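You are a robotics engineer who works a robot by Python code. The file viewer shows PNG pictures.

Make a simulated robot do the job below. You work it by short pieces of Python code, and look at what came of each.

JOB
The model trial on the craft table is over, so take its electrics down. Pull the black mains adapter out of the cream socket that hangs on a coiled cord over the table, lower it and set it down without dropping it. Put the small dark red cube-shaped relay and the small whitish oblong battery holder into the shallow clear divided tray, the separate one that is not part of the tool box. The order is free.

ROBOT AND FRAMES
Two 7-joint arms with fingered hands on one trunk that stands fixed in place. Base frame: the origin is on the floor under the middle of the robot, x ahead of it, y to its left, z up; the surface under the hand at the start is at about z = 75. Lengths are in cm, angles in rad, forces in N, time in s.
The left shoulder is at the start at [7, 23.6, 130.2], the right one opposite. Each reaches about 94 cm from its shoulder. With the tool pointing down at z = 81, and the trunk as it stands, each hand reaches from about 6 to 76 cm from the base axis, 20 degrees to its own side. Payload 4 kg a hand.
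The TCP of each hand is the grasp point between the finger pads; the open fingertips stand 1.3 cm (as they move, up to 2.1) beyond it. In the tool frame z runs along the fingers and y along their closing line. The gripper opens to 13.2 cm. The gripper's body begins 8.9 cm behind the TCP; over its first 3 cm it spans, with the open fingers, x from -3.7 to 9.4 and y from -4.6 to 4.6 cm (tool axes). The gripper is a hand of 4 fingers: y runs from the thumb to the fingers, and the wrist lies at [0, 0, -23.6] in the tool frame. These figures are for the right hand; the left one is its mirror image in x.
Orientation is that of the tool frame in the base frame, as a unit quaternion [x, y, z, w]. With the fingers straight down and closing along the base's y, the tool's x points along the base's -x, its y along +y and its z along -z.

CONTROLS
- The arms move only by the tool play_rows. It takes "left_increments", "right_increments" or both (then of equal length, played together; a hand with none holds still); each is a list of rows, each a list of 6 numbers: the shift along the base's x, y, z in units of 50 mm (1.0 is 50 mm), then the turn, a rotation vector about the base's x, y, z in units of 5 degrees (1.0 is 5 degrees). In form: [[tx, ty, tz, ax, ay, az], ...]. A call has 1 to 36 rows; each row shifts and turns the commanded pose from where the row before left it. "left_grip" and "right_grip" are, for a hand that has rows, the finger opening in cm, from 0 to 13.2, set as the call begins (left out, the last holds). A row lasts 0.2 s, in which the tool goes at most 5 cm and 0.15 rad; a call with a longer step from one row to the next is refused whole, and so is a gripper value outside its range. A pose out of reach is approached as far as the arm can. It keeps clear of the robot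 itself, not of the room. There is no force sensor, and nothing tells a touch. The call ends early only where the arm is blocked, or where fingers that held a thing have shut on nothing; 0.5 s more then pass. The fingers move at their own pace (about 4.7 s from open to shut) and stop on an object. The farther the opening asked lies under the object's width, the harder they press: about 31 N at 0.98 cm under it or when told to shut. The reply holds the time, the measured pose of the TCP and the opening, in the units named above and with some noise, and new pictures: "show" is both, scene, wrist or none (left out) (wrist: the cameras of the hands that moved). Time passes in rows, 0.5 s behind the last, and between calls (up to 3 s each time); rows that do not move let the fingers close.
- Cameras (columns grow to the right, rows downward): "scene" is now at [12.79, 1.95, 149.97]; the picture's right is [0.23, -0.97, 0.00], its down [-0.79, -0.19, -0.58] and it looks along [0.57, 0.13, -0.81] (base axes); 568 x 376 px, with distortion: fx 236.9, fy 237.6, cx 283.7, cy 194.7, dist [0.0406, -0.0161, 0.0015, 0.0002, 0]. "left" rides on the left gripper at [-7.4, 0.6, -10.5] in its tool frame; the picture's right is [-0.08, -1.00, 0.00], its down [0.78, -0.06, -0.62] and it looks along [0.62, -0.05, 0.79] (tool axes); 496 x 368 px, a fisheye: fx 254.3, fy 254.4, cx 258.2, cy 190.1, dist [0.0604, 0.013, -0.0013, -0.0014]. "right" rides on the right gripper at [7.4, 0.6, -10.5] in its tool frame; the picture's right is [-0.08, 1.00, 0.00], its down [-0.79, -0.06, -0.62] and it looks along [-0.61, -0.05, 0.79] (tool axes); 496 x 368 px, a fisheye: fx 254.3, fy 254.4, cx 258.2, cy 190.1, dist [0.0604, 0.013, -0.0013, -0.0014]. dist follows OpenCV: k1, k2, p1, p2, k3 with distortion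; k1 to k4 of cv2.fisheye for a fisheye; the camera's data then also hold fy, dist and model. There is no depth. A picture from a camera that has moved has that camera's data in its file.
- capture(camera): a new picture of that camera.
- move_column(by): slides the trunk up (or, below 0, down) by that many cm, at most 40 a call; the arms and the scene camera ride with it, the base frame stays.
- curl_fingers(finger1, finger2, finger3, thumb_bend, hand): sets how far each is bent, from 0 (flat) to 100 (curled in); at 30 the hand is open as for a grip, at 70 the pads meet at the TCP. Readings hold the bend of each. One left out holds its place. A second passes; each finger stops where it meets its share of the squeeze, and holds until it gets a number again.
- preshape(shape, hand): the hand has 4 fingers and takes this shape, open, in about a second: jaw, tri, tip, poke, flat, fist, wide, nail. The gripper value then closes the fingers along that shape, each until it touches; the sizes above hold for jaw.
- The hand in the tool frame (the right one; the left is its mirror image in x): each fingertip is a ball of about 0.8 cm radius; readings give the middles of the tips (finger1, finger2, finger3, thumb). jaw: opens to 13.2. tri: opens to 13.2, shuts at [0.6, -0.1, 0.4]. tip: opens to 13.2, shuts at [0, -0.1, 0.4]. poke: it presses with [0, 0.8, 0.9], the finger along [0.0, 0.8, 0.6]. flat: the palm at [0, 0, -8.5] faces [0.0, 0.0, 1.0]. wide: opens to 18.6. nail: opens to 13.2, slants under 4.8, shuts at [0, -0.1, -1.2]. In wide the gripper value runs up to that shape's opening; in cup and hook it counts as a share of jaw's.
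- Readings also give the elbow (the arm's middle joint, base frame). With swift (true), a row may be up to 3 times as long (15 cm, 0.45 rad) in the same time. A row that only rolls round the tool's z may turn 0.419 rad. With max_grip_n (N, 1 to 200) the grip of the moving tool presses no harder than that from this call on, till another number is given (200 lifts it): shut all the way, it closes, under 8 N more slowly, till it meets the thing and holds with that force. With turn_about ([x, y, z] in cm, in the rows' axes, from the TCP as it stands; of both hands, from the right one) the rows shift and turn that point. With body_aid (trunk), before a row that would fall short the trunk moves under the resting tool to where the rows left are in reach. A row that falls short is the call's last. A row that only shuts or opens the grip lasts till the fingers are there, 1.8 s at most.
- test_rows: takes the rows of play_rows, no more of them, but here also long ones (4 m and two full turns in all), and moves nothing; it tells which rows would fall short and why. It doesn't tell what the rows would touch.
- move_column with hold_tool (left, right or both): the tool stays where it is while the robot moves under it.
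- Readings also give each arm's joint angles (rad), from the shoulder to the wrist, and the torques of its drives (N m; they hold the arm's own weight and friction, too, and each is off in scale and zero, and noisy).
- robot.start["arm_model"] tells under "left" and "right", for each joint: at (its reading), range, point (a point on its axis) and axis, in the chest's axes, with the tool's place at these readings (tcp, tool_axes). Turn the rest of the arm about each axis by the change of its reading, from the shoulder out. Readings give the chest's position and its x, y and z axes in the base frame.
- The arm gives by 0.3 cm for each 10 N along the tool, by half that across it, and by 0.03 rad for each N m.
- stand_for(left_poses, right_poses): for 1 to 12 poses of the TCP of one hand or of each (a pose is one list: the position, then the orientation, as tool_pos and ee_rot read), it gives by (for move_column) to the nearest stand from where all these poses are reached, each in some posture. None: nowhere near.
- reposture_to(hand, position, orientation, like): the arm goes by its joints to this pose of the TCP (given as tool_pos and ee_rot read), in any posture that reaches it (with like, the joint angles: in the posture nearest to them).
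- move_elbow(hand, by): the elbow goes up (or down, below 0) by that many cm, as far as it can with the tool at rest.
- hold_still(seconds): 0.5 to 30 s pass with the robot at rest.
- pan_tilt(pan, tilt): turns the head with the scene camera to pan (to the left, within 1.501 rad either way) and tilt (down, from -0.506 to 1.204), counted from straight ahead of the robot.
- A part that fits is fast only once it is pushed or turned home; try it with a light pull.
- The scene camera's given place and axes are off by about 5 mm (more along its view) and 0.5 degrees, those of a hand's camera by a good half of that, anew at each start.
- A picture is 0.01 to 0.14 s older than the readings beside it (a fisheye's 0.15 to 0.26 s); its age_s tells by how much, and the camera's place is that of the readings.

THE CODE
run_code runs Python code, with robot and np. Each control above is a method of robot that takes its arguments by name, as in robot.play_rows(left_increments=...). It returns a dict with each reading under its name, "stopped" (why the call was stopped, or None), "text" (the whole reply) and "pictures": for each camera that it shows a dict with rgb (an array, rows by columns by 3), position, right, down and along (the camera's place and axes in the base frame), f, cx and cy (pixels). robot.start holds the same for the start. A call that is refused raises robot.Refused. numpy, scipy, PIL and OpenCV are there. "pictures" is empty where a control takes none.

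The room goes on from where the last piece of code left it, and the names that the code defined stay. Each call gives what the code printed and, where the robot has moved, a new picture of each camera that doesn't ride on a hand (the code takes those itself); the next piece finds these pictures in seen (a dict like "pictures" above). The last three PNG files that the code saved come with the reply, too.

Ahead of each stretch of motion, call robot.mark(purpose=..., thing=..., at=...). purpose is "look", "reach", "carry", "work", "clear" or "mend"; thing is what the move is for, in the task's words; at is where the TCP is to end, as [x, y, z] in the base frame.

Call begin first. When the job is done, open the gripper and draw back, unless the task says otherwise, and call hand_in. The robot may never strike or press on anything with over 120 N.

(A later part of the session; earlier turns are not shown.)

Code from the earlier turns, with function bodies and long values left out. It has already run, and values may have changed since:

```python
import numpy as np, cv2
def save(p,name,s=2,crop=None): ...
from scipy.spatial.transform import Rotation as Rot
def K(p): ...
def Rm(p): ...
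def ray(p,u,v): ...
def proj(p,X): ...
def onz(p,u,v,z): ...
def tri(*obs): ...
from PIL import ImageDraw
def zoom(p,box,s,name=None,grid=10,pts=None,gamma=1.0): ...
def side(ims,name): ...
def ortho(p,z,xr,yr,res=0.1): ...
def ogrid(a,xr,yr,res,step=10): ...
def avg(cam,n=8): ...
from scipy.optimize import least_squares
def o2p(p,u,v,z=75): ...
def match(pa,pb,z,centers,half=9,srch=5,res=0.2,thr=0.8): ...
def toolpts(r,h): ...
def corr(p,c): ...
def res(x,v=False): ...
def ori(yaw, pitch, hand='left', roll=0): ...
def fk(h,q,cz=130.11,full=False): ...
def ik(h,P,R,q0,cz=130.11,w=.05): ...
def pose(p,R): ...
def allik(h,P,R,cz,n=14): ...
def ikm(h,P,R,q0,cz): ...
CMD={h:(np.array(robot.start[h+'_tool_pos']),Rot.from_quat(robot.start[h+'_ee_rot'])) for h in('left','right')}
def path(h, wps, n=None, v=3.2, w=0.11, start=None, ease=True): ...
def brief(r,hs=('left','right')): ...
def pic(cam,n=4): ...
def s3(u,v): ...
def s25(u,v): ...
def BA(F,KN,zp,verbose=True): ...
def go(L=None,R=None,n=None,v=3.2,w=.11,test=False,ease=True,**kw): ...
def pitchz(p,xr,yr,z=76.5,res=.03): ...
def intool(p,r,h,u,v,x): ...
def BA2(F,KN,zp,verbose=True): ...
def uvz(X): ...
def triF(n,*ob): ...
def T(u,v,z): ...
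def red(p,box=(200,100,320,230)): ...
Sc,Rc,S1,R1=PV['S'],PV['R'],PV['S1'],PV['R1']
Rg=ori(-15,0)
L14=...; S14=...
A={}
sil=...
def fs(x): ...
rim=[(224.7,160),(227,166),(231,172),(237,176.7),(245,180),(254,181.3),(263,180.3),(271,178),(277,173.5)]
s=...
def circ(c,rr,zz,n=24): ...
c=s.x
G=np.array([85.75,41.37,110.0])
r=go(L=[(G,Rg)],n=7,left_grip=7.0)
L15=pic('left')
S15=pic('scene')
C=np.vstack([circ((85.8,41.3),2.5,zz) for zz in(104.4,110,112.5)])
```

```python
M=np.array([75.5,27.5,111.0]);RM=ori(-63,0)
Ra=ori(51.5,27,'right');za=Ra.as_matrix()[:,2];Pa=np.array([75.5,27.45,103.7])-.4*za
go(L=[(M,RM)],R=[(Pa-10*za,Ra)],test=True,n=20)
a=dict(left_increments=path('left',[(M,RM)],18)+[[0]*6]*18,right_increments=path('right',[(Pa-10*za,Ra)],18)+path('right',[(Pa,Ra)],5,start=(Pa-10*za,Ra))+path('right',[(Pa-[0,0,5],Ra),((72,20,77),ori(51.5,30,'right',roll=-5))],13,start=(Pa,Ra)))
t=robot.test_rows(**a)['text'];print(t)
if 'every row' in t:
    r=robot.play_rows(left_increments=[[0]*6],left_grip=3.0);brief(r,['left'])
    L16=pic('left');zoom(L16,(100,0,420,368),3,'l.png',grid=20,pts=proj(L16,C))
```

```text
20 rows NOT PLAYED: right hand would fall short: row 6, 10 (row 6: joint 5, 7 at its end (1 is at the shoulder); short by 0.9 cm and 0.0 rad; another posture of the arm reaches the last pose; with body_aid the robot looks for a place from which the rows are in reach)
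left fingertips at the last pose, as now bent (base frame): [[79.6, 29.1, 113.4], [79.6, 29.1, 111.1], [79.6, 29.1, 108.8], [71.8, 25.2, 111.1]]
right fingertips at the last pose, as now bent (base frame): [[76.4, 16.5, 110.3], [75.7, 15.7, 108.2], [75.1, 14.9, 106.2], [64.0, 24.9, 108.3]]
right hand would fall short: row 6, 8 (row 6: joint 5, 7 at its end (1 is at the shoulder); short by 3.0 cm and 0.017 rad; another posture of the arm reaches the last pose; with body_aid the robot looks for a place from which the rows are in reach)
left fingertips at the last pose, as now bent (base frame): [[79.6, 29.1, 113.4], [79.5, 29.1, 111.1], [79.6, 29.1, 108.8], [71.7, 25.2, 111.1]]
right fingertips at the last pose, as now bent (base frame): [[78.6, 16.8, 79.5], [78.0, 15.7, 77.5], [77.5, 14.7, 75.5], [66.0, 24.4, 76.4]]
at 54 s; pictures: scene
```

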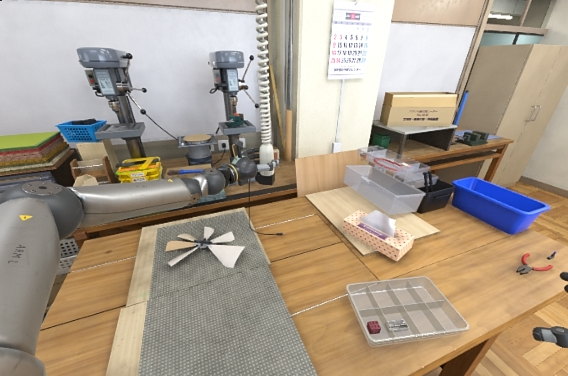

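```python
opts={'a':[((63,-8,105),ori(62,33,'right'))],'b':[((62,-5,106),ori(55,33,'right',roll=-15))],'c':[((66,-8,104),ori(65,33,'right',roll=-8))],'d':[((64,-8,103),ori(55,25,'right',roll=-10))]}
for k,wv in opts.items():
    a=dict(left_increments=path('left',[(M,RM)],20)+[[0]*6]*16,right_increments=path('right',wv+[(Pa-10*za,Ra)],20)+path('right',[(Pa,Ra)],4,start=(Pa-10*za,Ra))+path('right',[(Pa-[0,0,5],Ra),((72,20,77),ori(51.5,30,'right',roll=-5))],12,start=(Pa,Ra)))
    print(k,robot.test_rows(**a)['text'].split('\n')[0])
```

```text
a every row is in reach
b every row is in reach
c every row is in reach
d every row is in reach
at 54 s; pictures: scene
```

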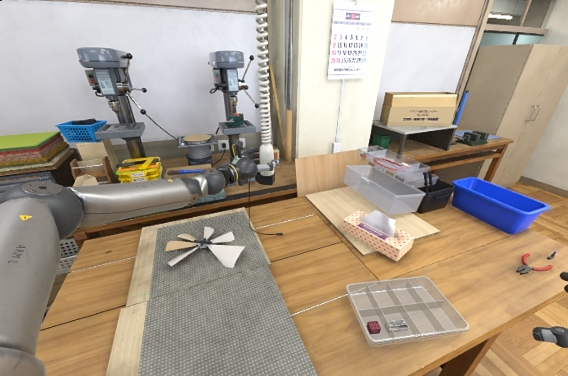

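```python
r=robot.play_rows(left_increments=[[0]*6],left_grip=3.0);brief(r,['left']);r16=r
L16=pic('left');zoom(L16,(100,0,420,368),3,'l.png',grid=20,pts=proj(L16,C))
```

```text
t 55.6 stopped None chest [0.39, 0.04, 116.23]
left [85.71, 41.39, 110.0] [0.089, 0.701, -0.09, 0.702] gap 4.11 bend [59.0, 59.0, 58.0, 57.0] 
  tips [[-2.25, 2.64, 0.5], [-0.02, 2.76, 0.48], [2.28, 2.88, 0.57], [0.03, -3.02, 0.27]] 
  q [1.787, 0.986, -2.171, 1.243, 0.365, -0.01, -2.894] tau [22.17, -3.67, 9.44, -2.85, 2.0, -0.17, -0.07] elbow [28.28, 51.1, 118.92]
at 56 s; pictures: scene, l.png
```

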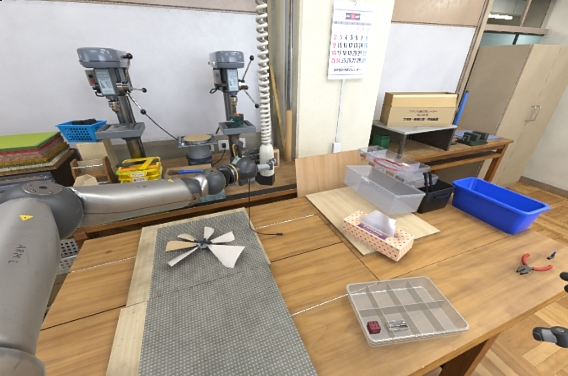

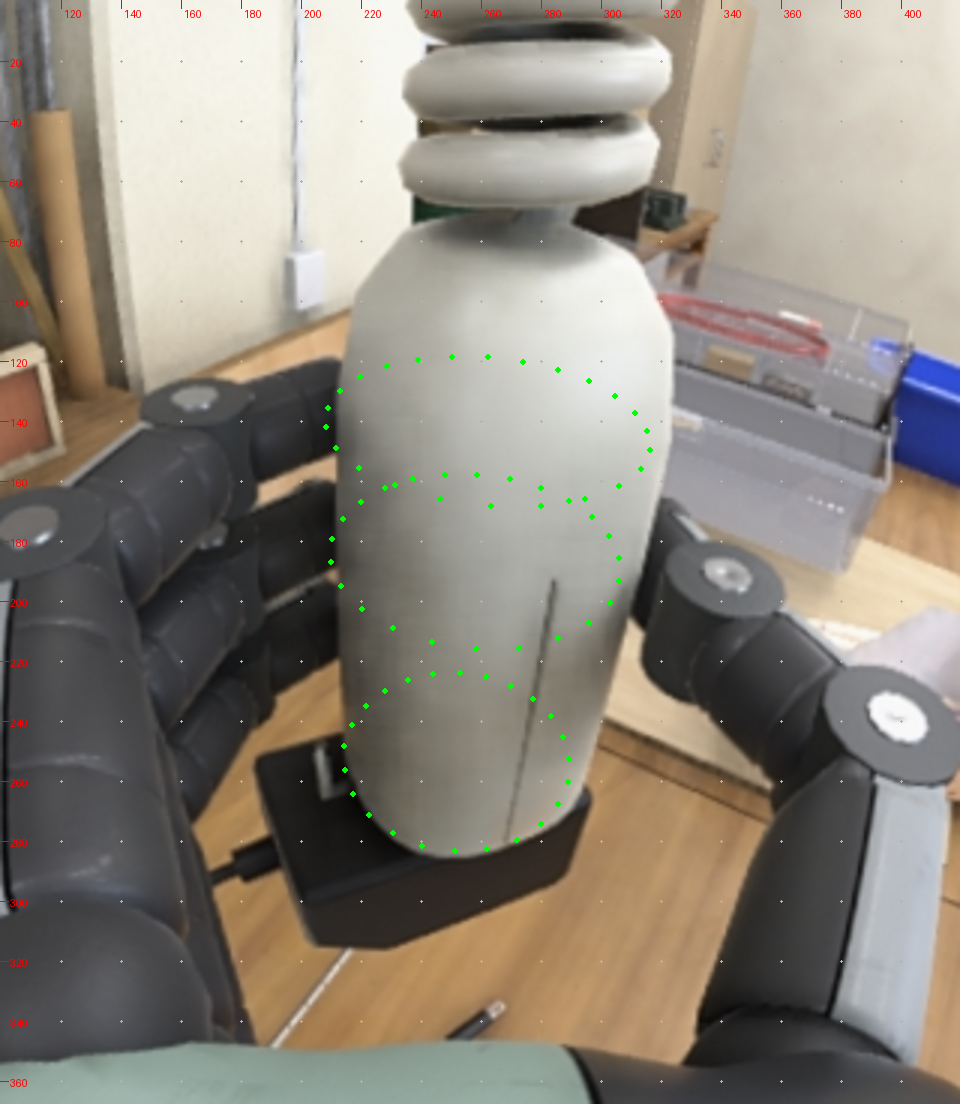

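```python
robot.mark(purpose='reach',thing='black mains adapter',at=[float(x) for x in Pa])
r=robot.preshape(shape='tip',hand='right')
robot.mark(purpose='carry',thing='cream socket',at=[float(x) for x in M])
r=go(L=[(G+.35*(M-G)-[0,0,.2],ori(-15-48*.35,0))],R=opts['b'],n=9,left_grip=2.0)
L17=pic('left');S17=pic('scene');r17=r
side([zoom(L16,(130,0,390,368),3,grid=20),zoom(L17,(130,0,390,368),3,grid=20)],'l.png');zoom(S17,(190,0,360,280),4,'s.png',grid=20)
```

```text
left err [0.02 0.08 0.23] [-0.004 -0.005  0.005]
right err [-0.02 -0.29 -0.06] [-0.001  0.003 -0.002]
t 58.6 stopped stopped in row 9 (left hand): the held thing left the tool; the commanded pose is now the measured one chest [0.41, 0.18, 116.26]
left [82.18, 36.6, 110.38] [0.191, 0.679, -0.193, 0.683] gap 1.6 bend [72.0, 70.0, 72.0, 69.0] 
  tips [[-2.35, 0.6, 0.0], [0.1, 1.08, 0.19], [2.3, 0.53, 0.0], [0.0, -0.15, -0.69]] 
  q [1.791, 1.016, -2.187, 1.243, 0.461, 0.302, -2.883] tau [21.19, -3.82, 9.02, -2.85, 2.05, -0.23, -0.08] elbow [27.21, 51.85, 118.9]
right [61.98, -5.29, 105.94] [0.721, 0.503, 0.447, -0.163] gap 13.21 bend [1.0, 30.0, 1.0, 30.0] 
  tips [[2.27, 10.22, -1.25], [0.02, 7.48, 0.51], [-2.32, 10.2, -1.09], [-0.01, -7.62, 0.41]] 
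  q [1.457, 0.897, -1.176, 1.963, -0.89, -0.049, 2.969] tau [17.3, 2.37, 9.94, -1.41, 1.81, -0.05, -0.16] elbow [30.75, -48.99, 114.79]
at 59 s; pictures: scene, l.png, s.png
```

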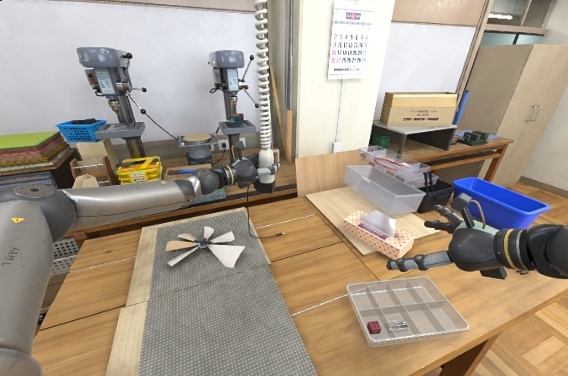

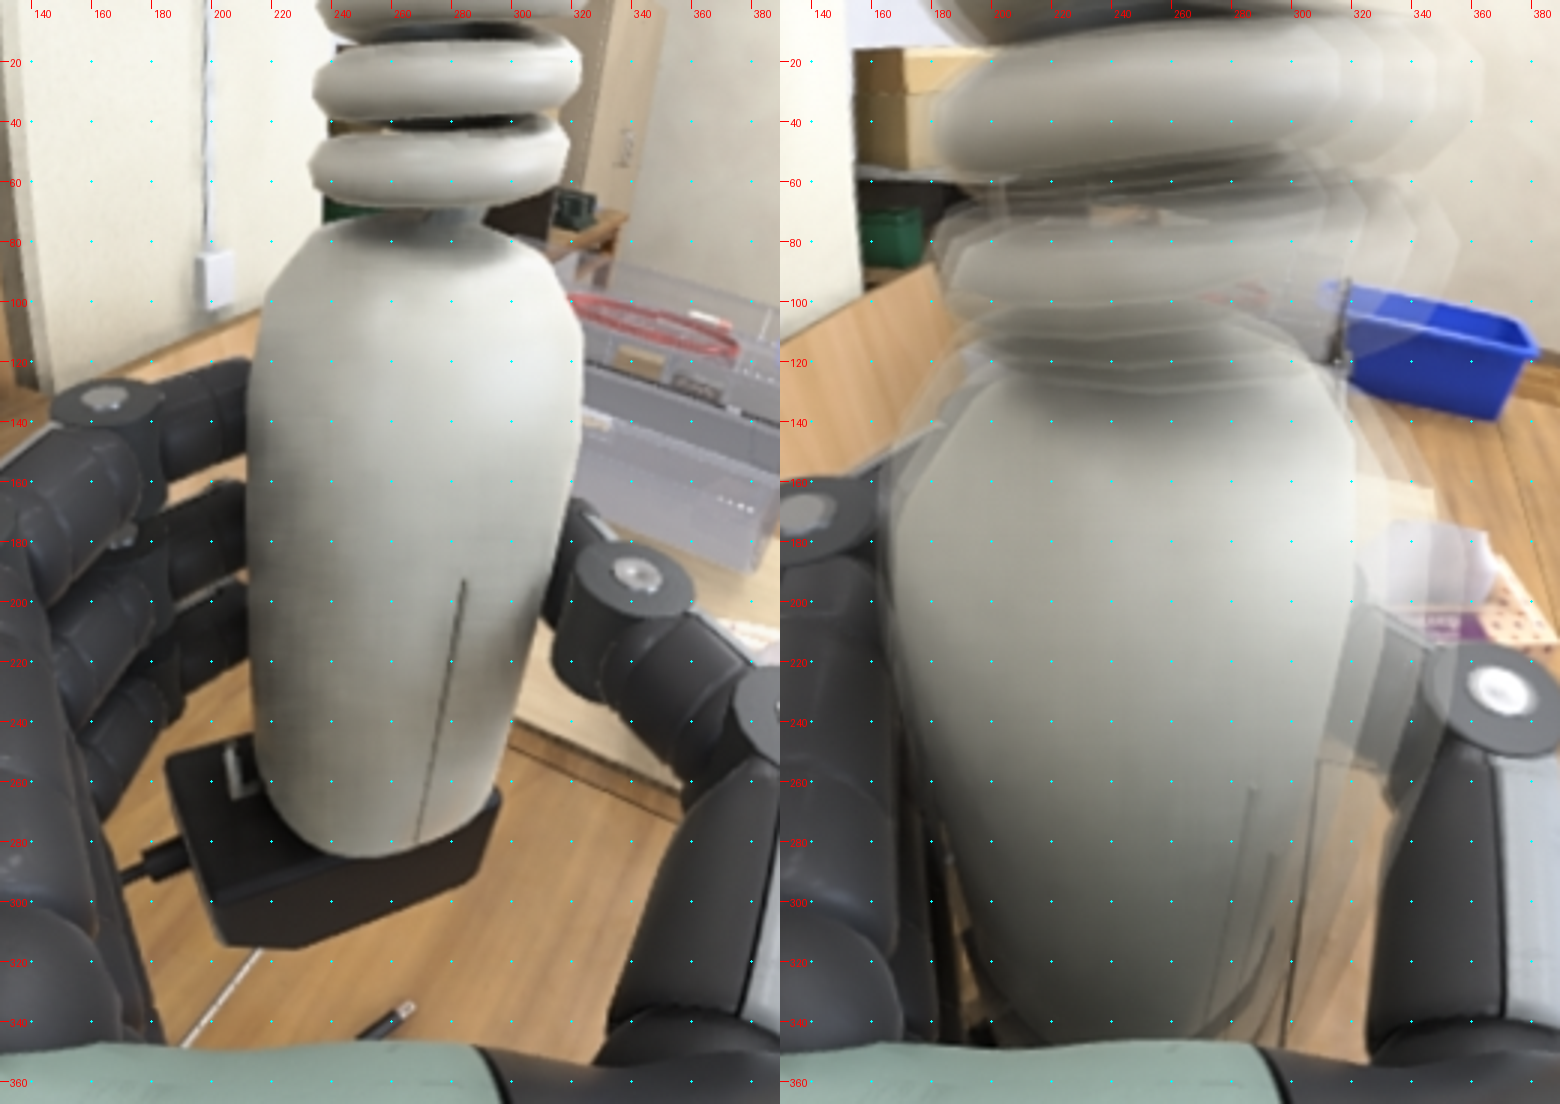

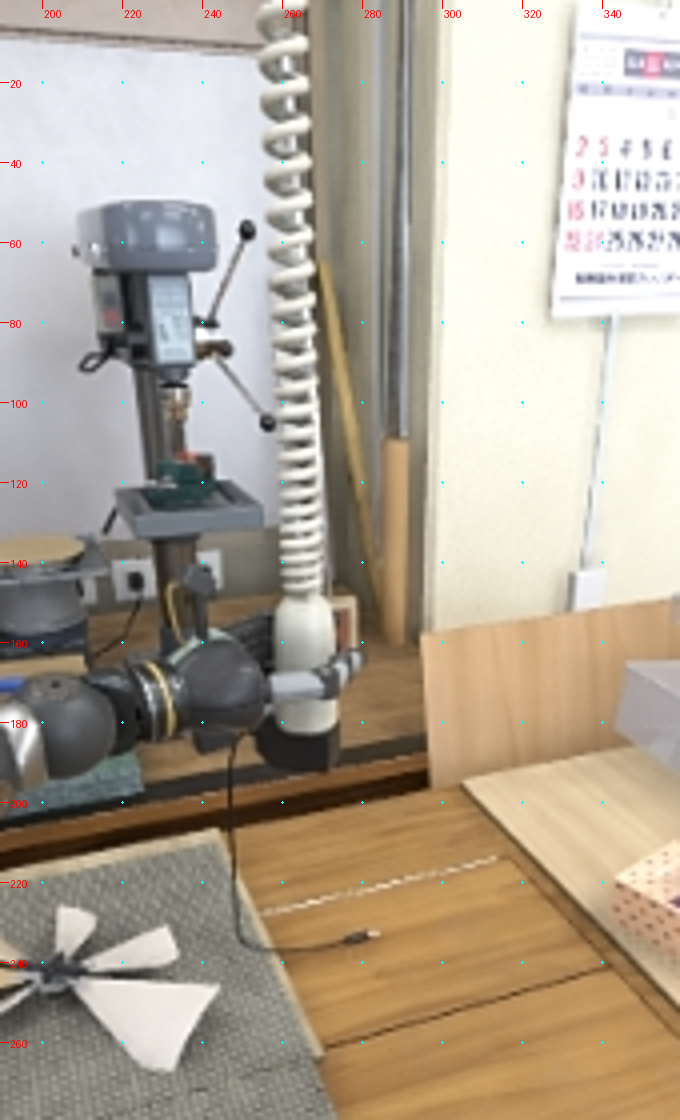

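```python
CMD['left']=(np.array(r17['left_tool_pos']),Rot.from_quat(r17['left_ee_rot']));CMD['right']=(np.array(r17['right_tool_pos']),Rot.from_quat(r17['right_ee_rot']))
ps=[pic('left',1) for i in range(4)]
side([zoom(p,(100,0,420,368),1,grid=0).resize((480,552)) for p in ps],'l.png')
R17=pic('right',2);save(R17,'r.png',2.5)
```

```text
at 59 s; pictures: l.png, r.png
```

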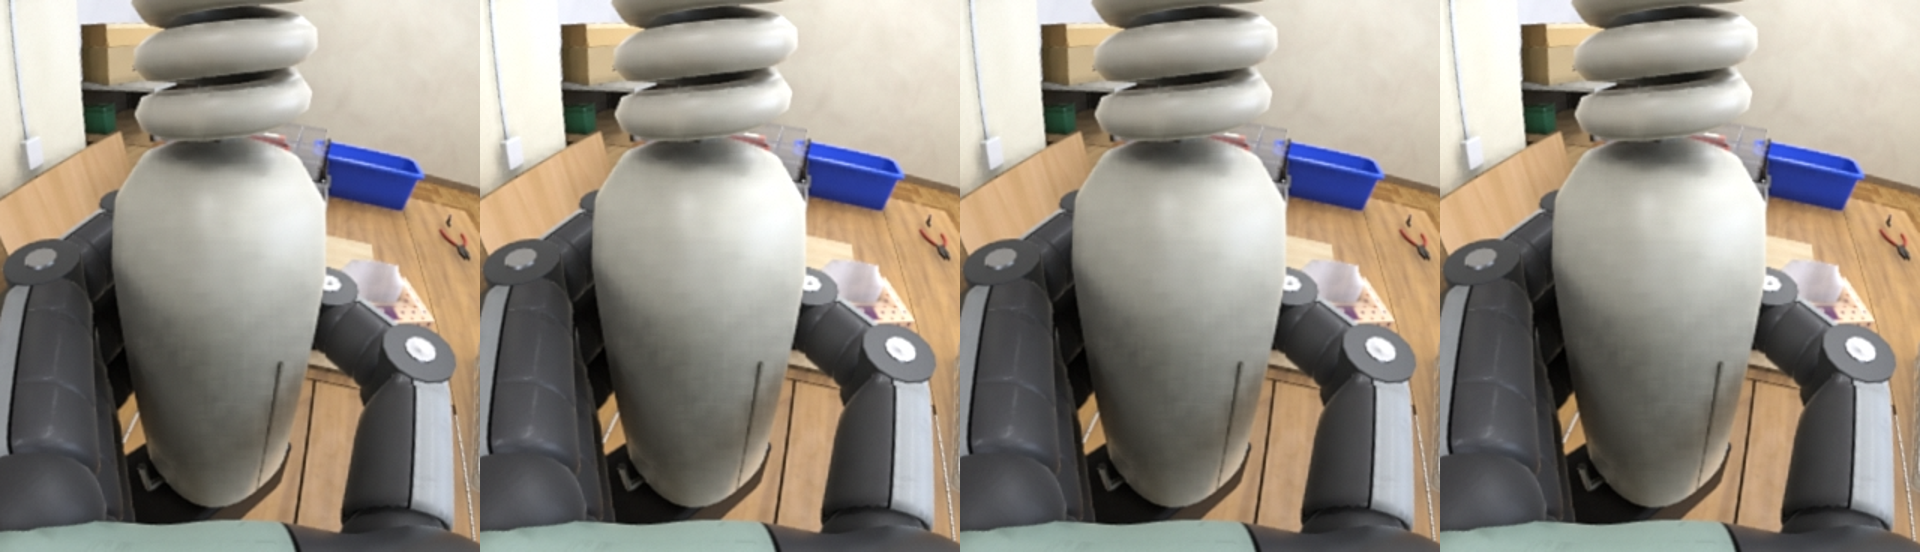

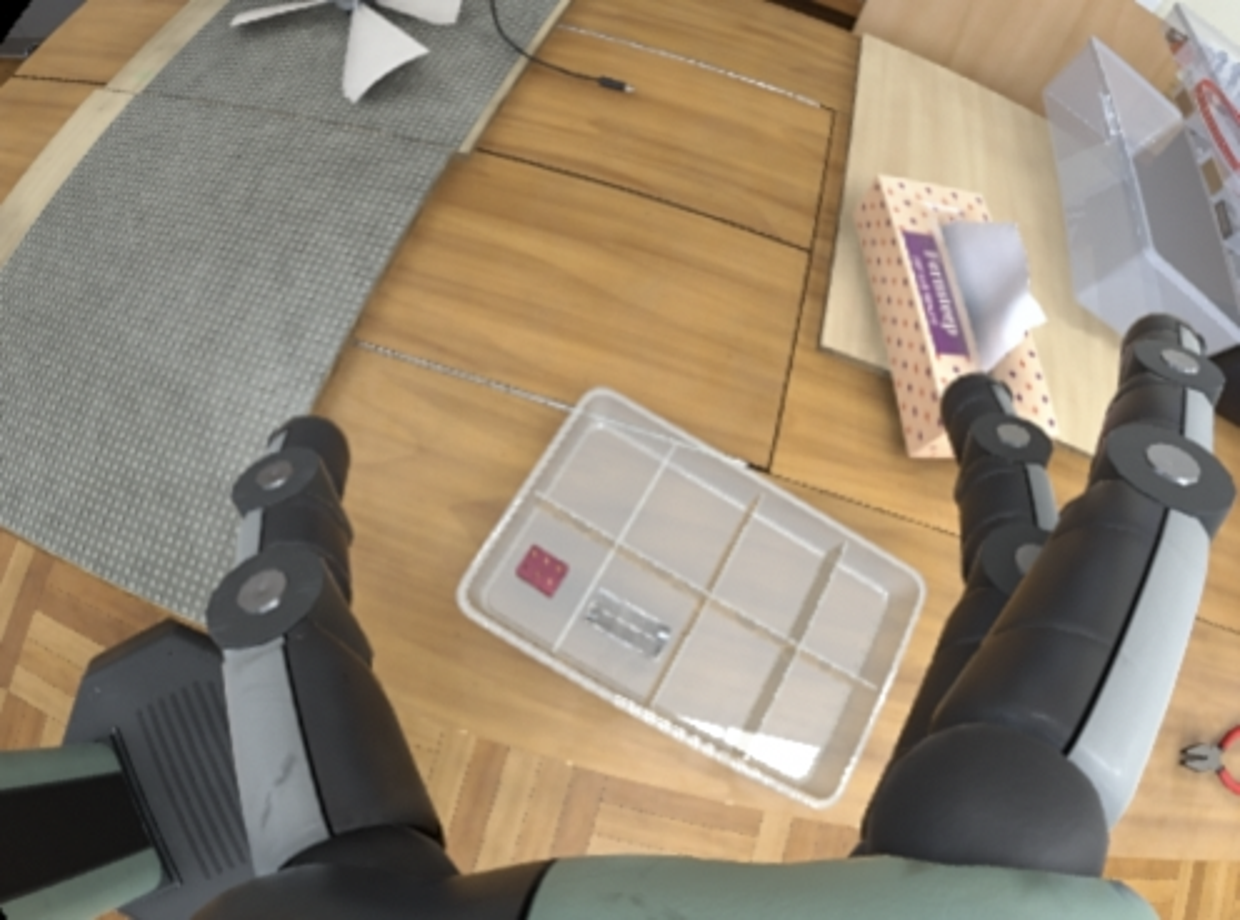

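```python
robot.mark(purpose='mend',thing='cream socket',at=[float(x) for x in CMD['left'][0]])
r=robot.curl_fingers(finger1=100,finger2=100,finger3=100,thumb_bend=100,hand='left');brief(r,['left']);r18=r
L18=pic('left',1);S18=pic('scene',1)
side([zoom(L18,(80,0,440,368),2,grid=20),zoom(S18,(220,120,300,205),9)],'l.png')
```

```text
t 60.4 stopped None chest [0.41, 0.15, 116.26]
left [82.17, 36.6, 110.38] [0.191, 0.678, -0.194, 0.682] gap 2.37 bend [88.0, 71.0, 88.0, 85.0] 
  tips [[-2.32, -2.0, -1.76], [-0.02, 0.92, 0.18], [2.23, -2.08, -1.85], [-0.07, 1.13, -1.97]] 
  q [1.789, 1.016, -2.187, 1.241, 0.463, 0.304, -2.883] tau [20.61, -4.27, 9.28, -3.02, 1.96, -0.3, 0.06] elbow [27.21, 51.85, 118.9]
at 61 s; pictures: scene, l.png
```

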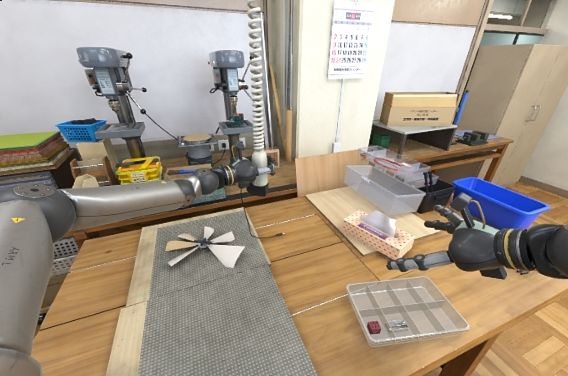

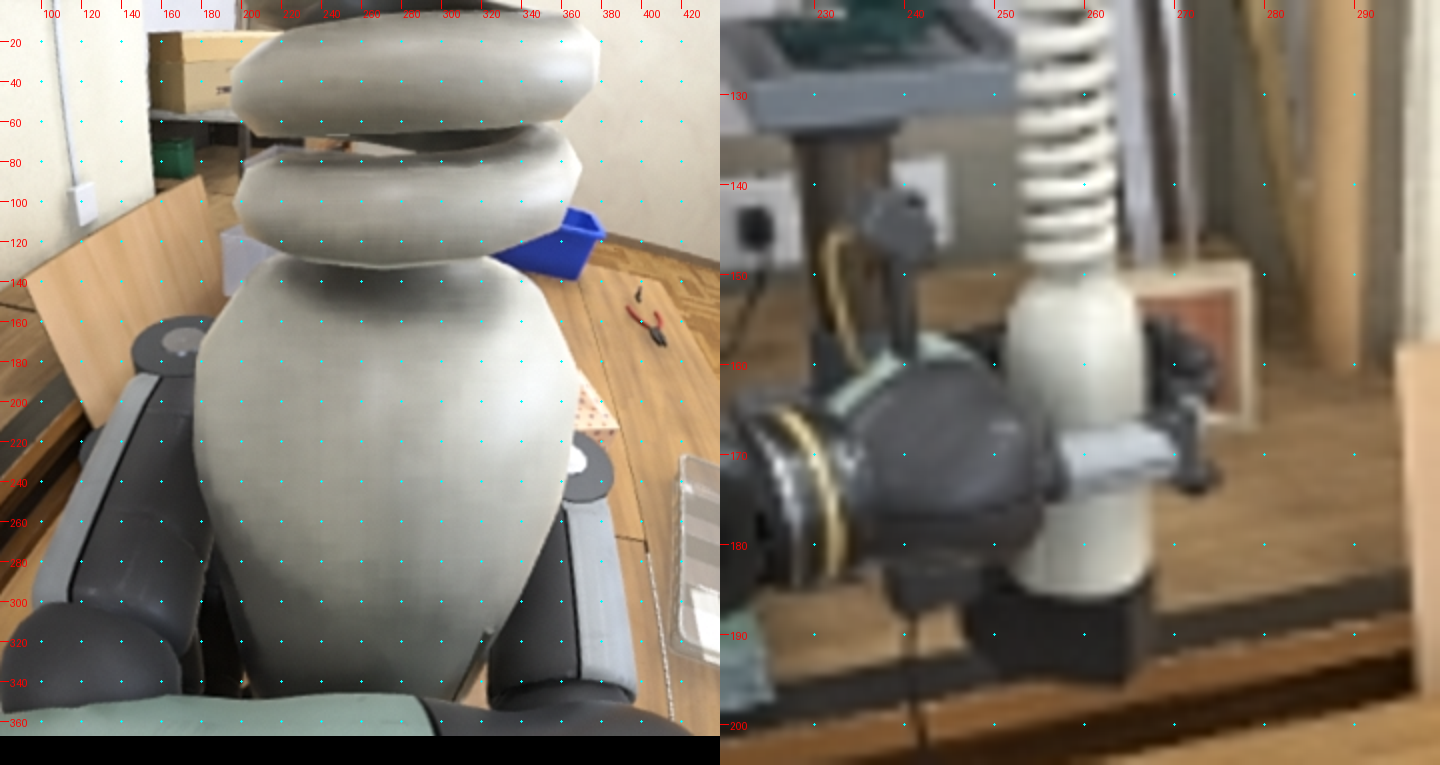

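```python
S18=pic('scene',8);L18=pic('left',2)
# adapter model: origin on the socket axis at the top face, a toward the cable end, b to its left
prof=[(-2.35,0),(4.15,0),(4.15,-1.75),(2.55,-3.2),(-2.35,-3.2)]
def amodel(o,yaw,tilt=(0,0)):
    R=Rot.from_rotvec([tilt[0],tilt[1],0])*Rot.from_euler('z',yaw,degrees=True)
    return np.array(o)+R.apply([[a,b,c] for b in(1.93,-1.93) for a,c in prof])
def wire(p,box,s,X,gamma=.5,grid=10):
    im=zoom(p,box,s,gamma=gamma,grid=grid);d=ImageDraw.Draw(im);uv=(proj(p,X)-box[:2]+.5)*s
    for i in range(5):
        for a,b in[(i,(i+1)%5),(i+5,(i+1)%5+5),(i,i+5)]: d.line([tuple(uv[a]),tuple(uv[b])],fill=(0,255,0))
    return im
o=np.array(r18['left_tool_pos'])+Rot.from_quat(r18['left_ee_rot']).apply([5.9,-.3,-5.4]);print(o)
side([wire(S14,(245,162,283,192),22,amodel((85.86,41.3,104.1),99.5)),wire(S18,(236,172,274,202),22,amodel(o,99.5))],'a.png')
side([zoom(S14,(245,162,283,192),22,gamma=.5),zoom(S18,(236,172,274,202),22,gamma=.5)],'b.png')
zoom(L18,(80,0,440,368),2,'l.png',grid=20,pts=proj(L18,np.vstack([circ(o,2.5,zz) for zz in(104.8,110,112.8)])))
```

```text
[ 77.43941893  39.14174227 104.44525915]
at 61 s; pictures: a.png, b.png, l.png
```

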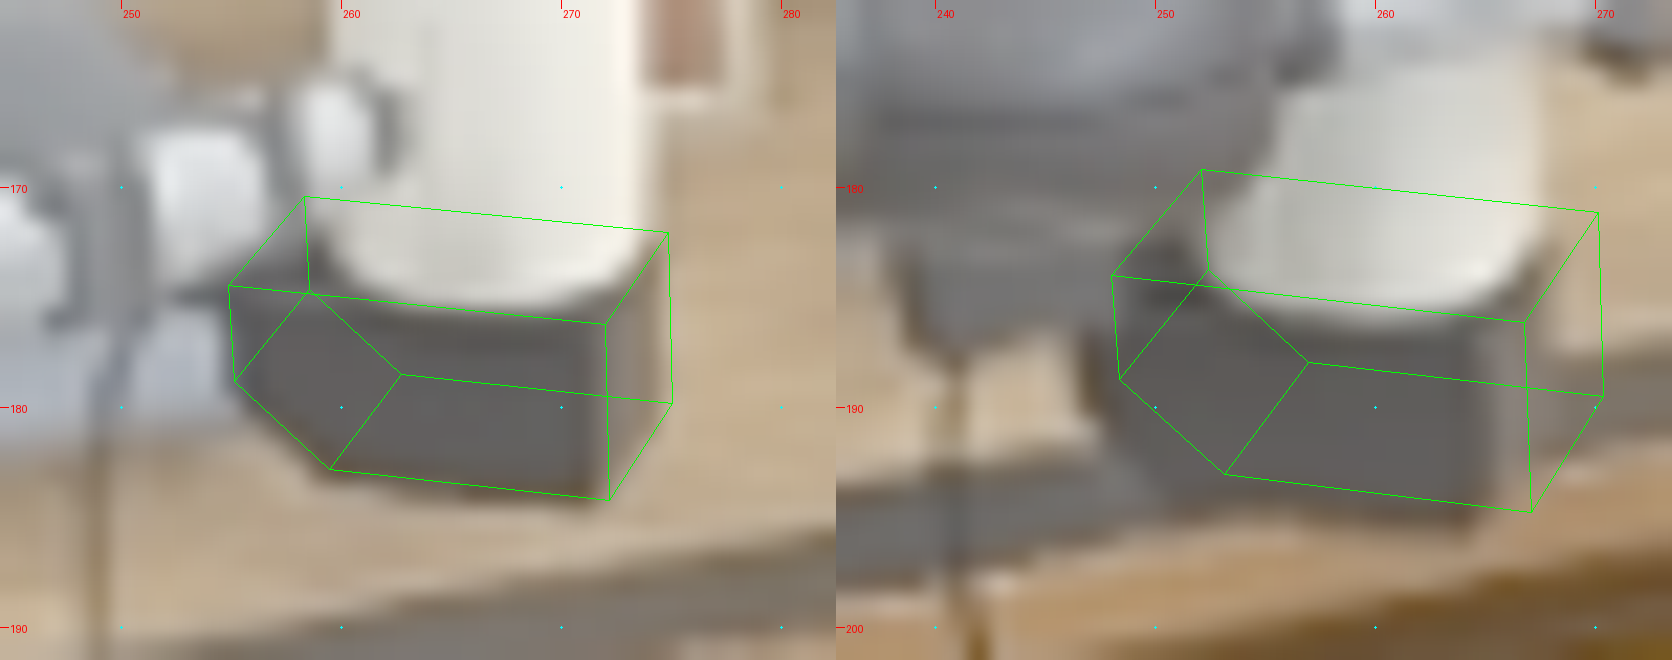

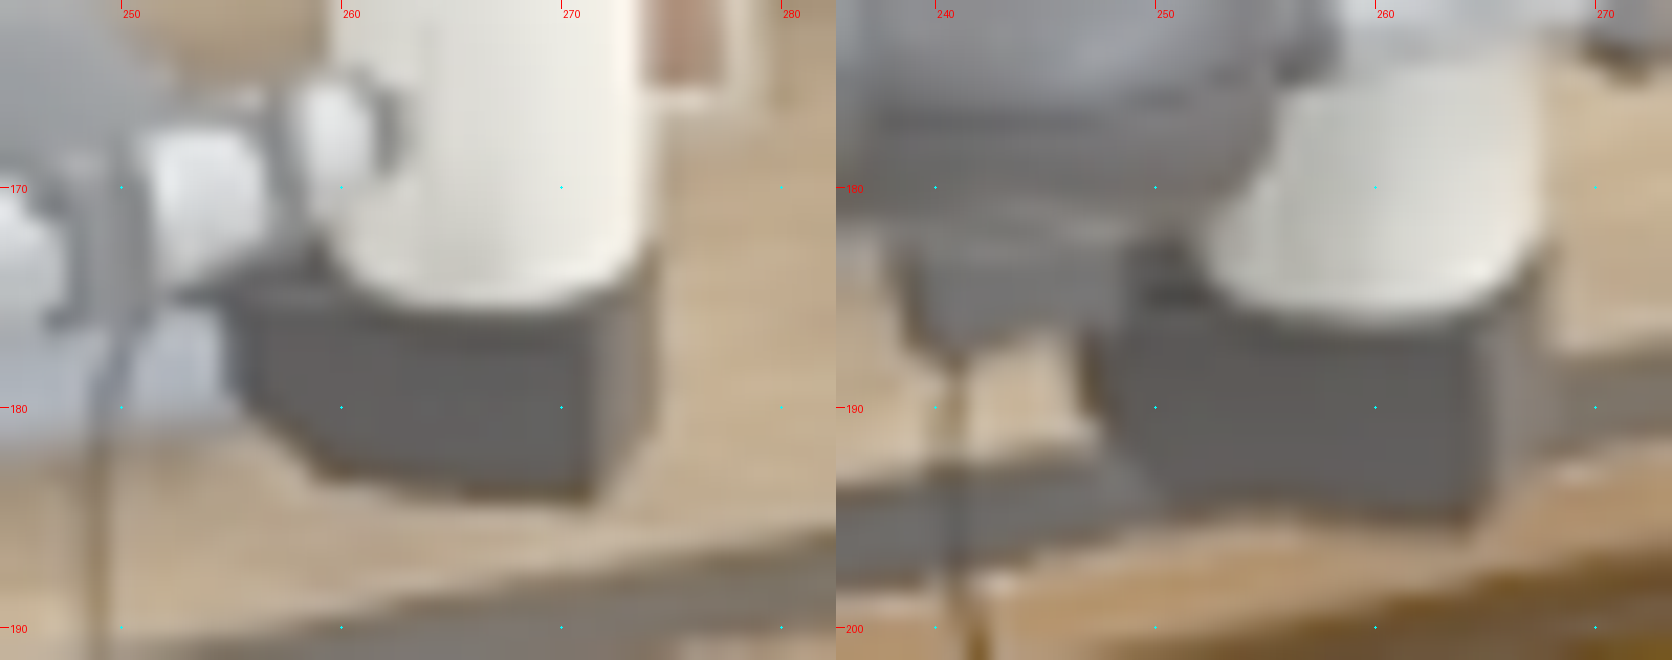

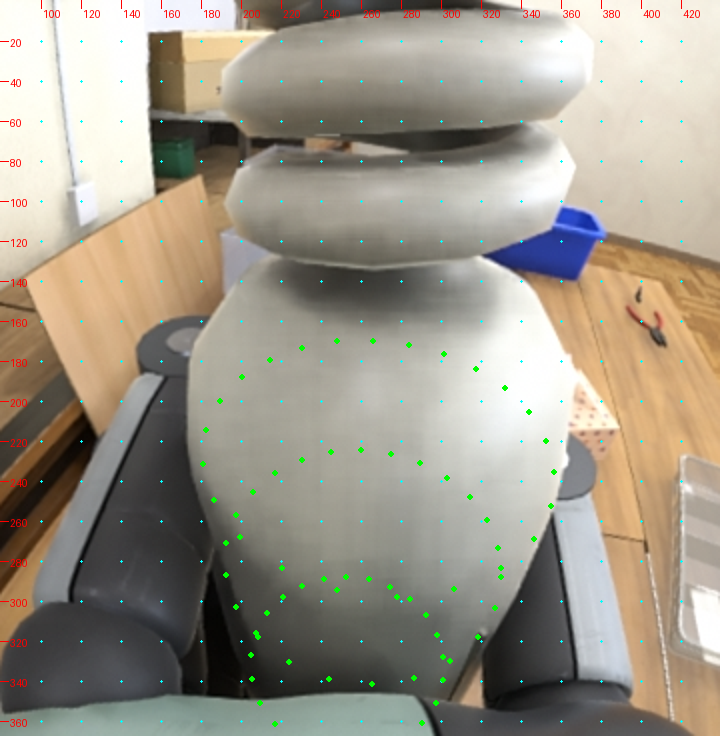

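```python
def Lsock(xy,yaw,z): R=ori(yaw,0);return (np.r_[xy,z]+5.9*R.as_matrix()[:,2],R)
go(L=[Lsock((73,28),-74,111)],test=True)
robot.mark(purpose='carry',thing='cream socket',at=[float(x) for x in Lsock((73,28),-74,111)[0]])
r=go(L=[Lsock((75,33.5),-51,110.6)],n=7)
L19=pic('left',2);S19=pic('scene',8);r19=r
o=np.array(r['left_tool_pos'])+Rot.from_quat(r['left_ee_rot']).apply([6.1,-.3,-5.9]);print(o)
c=proj(S19,o)[0].astype(int);box=(c[0]-22,c[1]-14,c[0]+18,c[1]+20)
side([wire(S19,box,20,amodel(o,80)),zoom(S19,box,20,gamma=.5)],'a.png')
side([zoom(L19,(80,0,440,368),2,grid=20),zoom(S19,(190,0,360,280),3,grid=20)],'l.png')
```

```text
9 rows NOT PLAYED: every row is in reach
left fingertips at the last pose, as now bent (base frame): [[71.7, 24.4, 113.2], [75.1, 22.8, 111.0], [71.7, 24.4, 108.6], [74.9, 24.7, 110.9]]
left err [ 0.12  0.04 -0.11] [-0.016  0.006  0.042]
t 63.3 stopped None chest [0.41, 0.16, 116.26]
left [78.83, 28.95, 110.49] [0.285, 0.644, -0.297, 0.645] gap 2.6 bend [92.0, 74.0, 94.0, 84.0] 
  tips [[-2.26, -2.19, -2.79], [0.01, 0.42, -0.32], [2.32, -2.39, -2.94], [0.03, 1.14, -2.32]] 
  q [1.754, 0.974, -2.147, 1.23, 0.531, 0.555, -2.845] tau [21.89, -4.8, 9.02, -0.96, 2.05, 1.23, -0.61] elbow [28.67, 50.76, 118.24]
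[ 74.66833602  33.07898915 104.34654807]
at 63 s; pictures: scene, a.png, l.png
```

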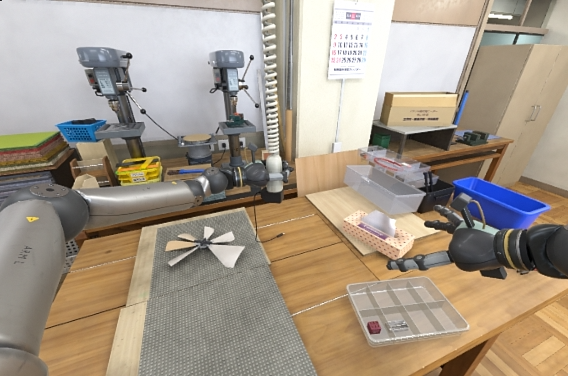

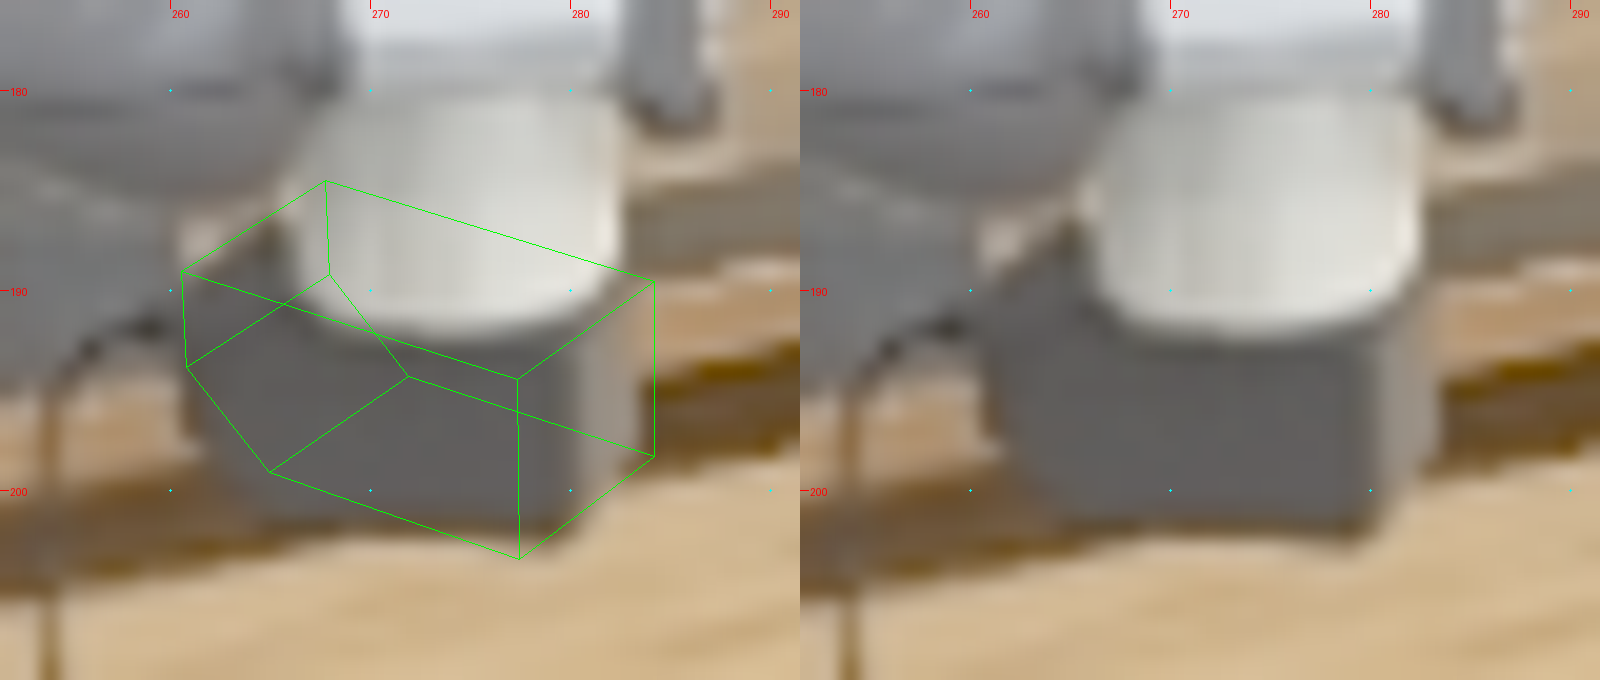

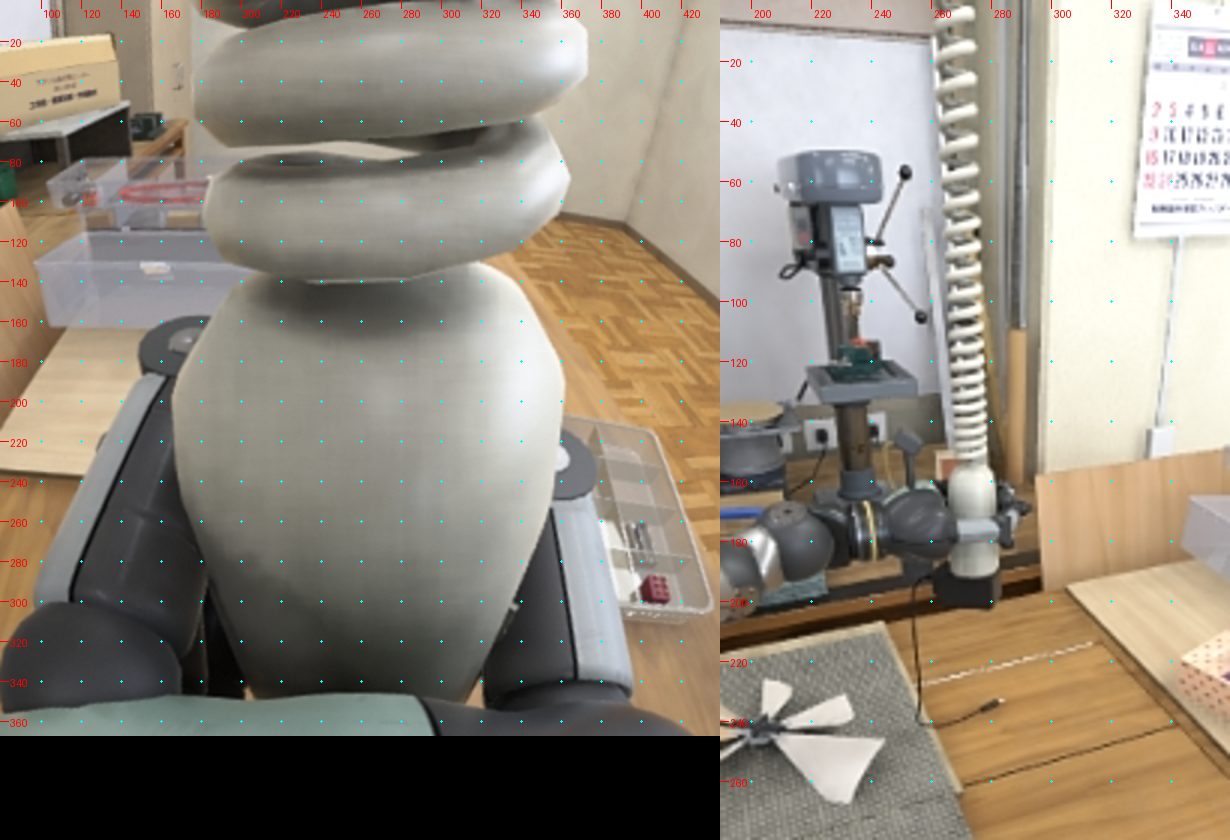

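```python
side([zoom(p,(245,0,290,165),8,grid=10) for p in(S14,S18,S19)],'a.png')
def sock(r): return np.array(r['left_tool_pos'])+Rot.from_quat(r['left_ee_rot']).apply([0,-.1,-5.95])
ims=[]
for p,s in[(S14,np.array([85.8,41.3,110])),(S18,sock(r18)),(S19,sock(r19))]:
    print(s.round(2))
    for H in(200,240,280,320):
        a=np.array([85.8,41.3,H]);print('  ',H,[proj(p,s+(a-s)*(z-s[2])/(H-s[2]))[0].round(1).tolist() for z in(117,148)])
side([zoom(p,(245,0,290,30),14,grid=5) for p in(S14,S18,S19)],'b.png')
for P in [(66,28,103),(68,27,103),(70,26,103),(68,24,103),(66,31,103)]:
    for yaw in (85,92,99):
        q,e,m=ikm('right',P,ori(yaw,20,'right',roll=6),np.array([1.2,-.1,-.9,.9,-.6,.3,2.5]),116.2);print('R',P,yaw,q.round(2),e,m,fk('right',q,116.2,True)[2][3].round(0))
```

```text
[ 85.8  41.3 110. ]
   200 [[266.0, 138.7], [261.9, 26.1]]
   240 [[266.0, 138.7], [261.9, 26.1]]
   280 [[266.0, 138.7], [261.9, 26.1]]
   320 [[266.0, 138.7], [261.9, 26.1]]
[ 77.05  39.63 110.34]
   200 [[258.6, 145.7], [256.0, 23.0]]
   240 [[258.4, 145.9], [254.5, 22.3]]
   280 [[258.3, 146.0], [253.7, 22.0]]
   320 [[258.3, 146.1], [253.2, 21.7]]
[ 74.82  33.35 110.44]
   200 [[272.7, 150.1], [266.5, 21.5]]
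   240 [[272.9, 150.4], [267.7, 20.4]]
   280 [[273.0, 150.6], [268.3, 19.8]]
   320 [[273.1, 150.7], [268.7, 19.4]]
R (66, 28, 103) 85 [ 1.34 -0.06 -1.05  0.87 -0.86  0.25  2.56] 0.0 0.34 [ 41. -19. 110.]
R (66, 28, 103) 92 [ 1.48 -0.12 -1.29  0.66 -0.79  0.6   2.59] 0.0 0.28 [ 41. -16. 114.]
R (66, 28, 103) 99 [ 1.57 -0.24 -1.63  0.42 -0.55  1.    2.77] 0.02 0.16 [ 40. -12. 116.]
R (68, 27, 103) 85 [ 1.4  -0.08 -1.12  0.76 -0.83  0.36  2.55] 0.0 0.32 [ 41. -18. 112.]
R (68, 27, 103) 92 [ 1.53 -0.16 -1.43  0.53 -0.7   0.76  2.66] 0.01 0.24 [ 41. -15. 115.]
R (68, 27, 103) 99 [ 1.56 -0.31 -1.81  0.24 -0.3   1.16  2.99] 0.18 0.01 [ 39. -10. 115.]
R (70, 26, 103) 85 [ 1.46 -0.11 -1.23  0.62 -0.79  0.51  2.58] 0.0 0.3 [ 41. -17. 114.]
R (70, 26, 103) 92 [ 1.56 -0.22 -1.62  0.37 -0.53  0.94  2.8 ] 0.03 0.18 [ 40. -13. 116.]
R (70, 26, 103) 99 [ 1.55 -0.31 -1.82  0.19 -0.29  1.19  2.99] 1.28 0.01 [ 39. -10. 115.]
R (68, 24, 103) 85 [ 1.36 -0.   -1.06  0.85 -0.89  0.33  2.53] 0.0 0.4 [ 41. -21. 110.]
R (68, 24, 103) 92 [ 1.5  -0.07 -1.33  0.63 -0.81  0.69  2.57] 0.0 0.33 [ 41. -18. 114.]
R (68, 24, 103) 99 [ 1.58 -0.2  -1.69  0.38 -0.53  1.1   2.78] 0.02 0.2 [ 40. -14. 116.]
R (66, 31, 103) 85 [ 1.39 -0.14 -1.13  0.77 -0.79  0.31  2.59] 0.0 0.26 [ 41. -16. 111.]
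R (66, 31, 103) 92 [ 1.52 -0.22 -1.41  0.55 -0.68  0.68  2.68] 0.01 0.18 [ 40. -13. 115.]
R (66, 31, 103) 99 [ 1.56 -0.36 -1.78  0.25 -0.32  1.09  2.99] 0.18 0.01 [ 38.  -8. 115.]
at 63 s; pictures: a.png, b.png
```

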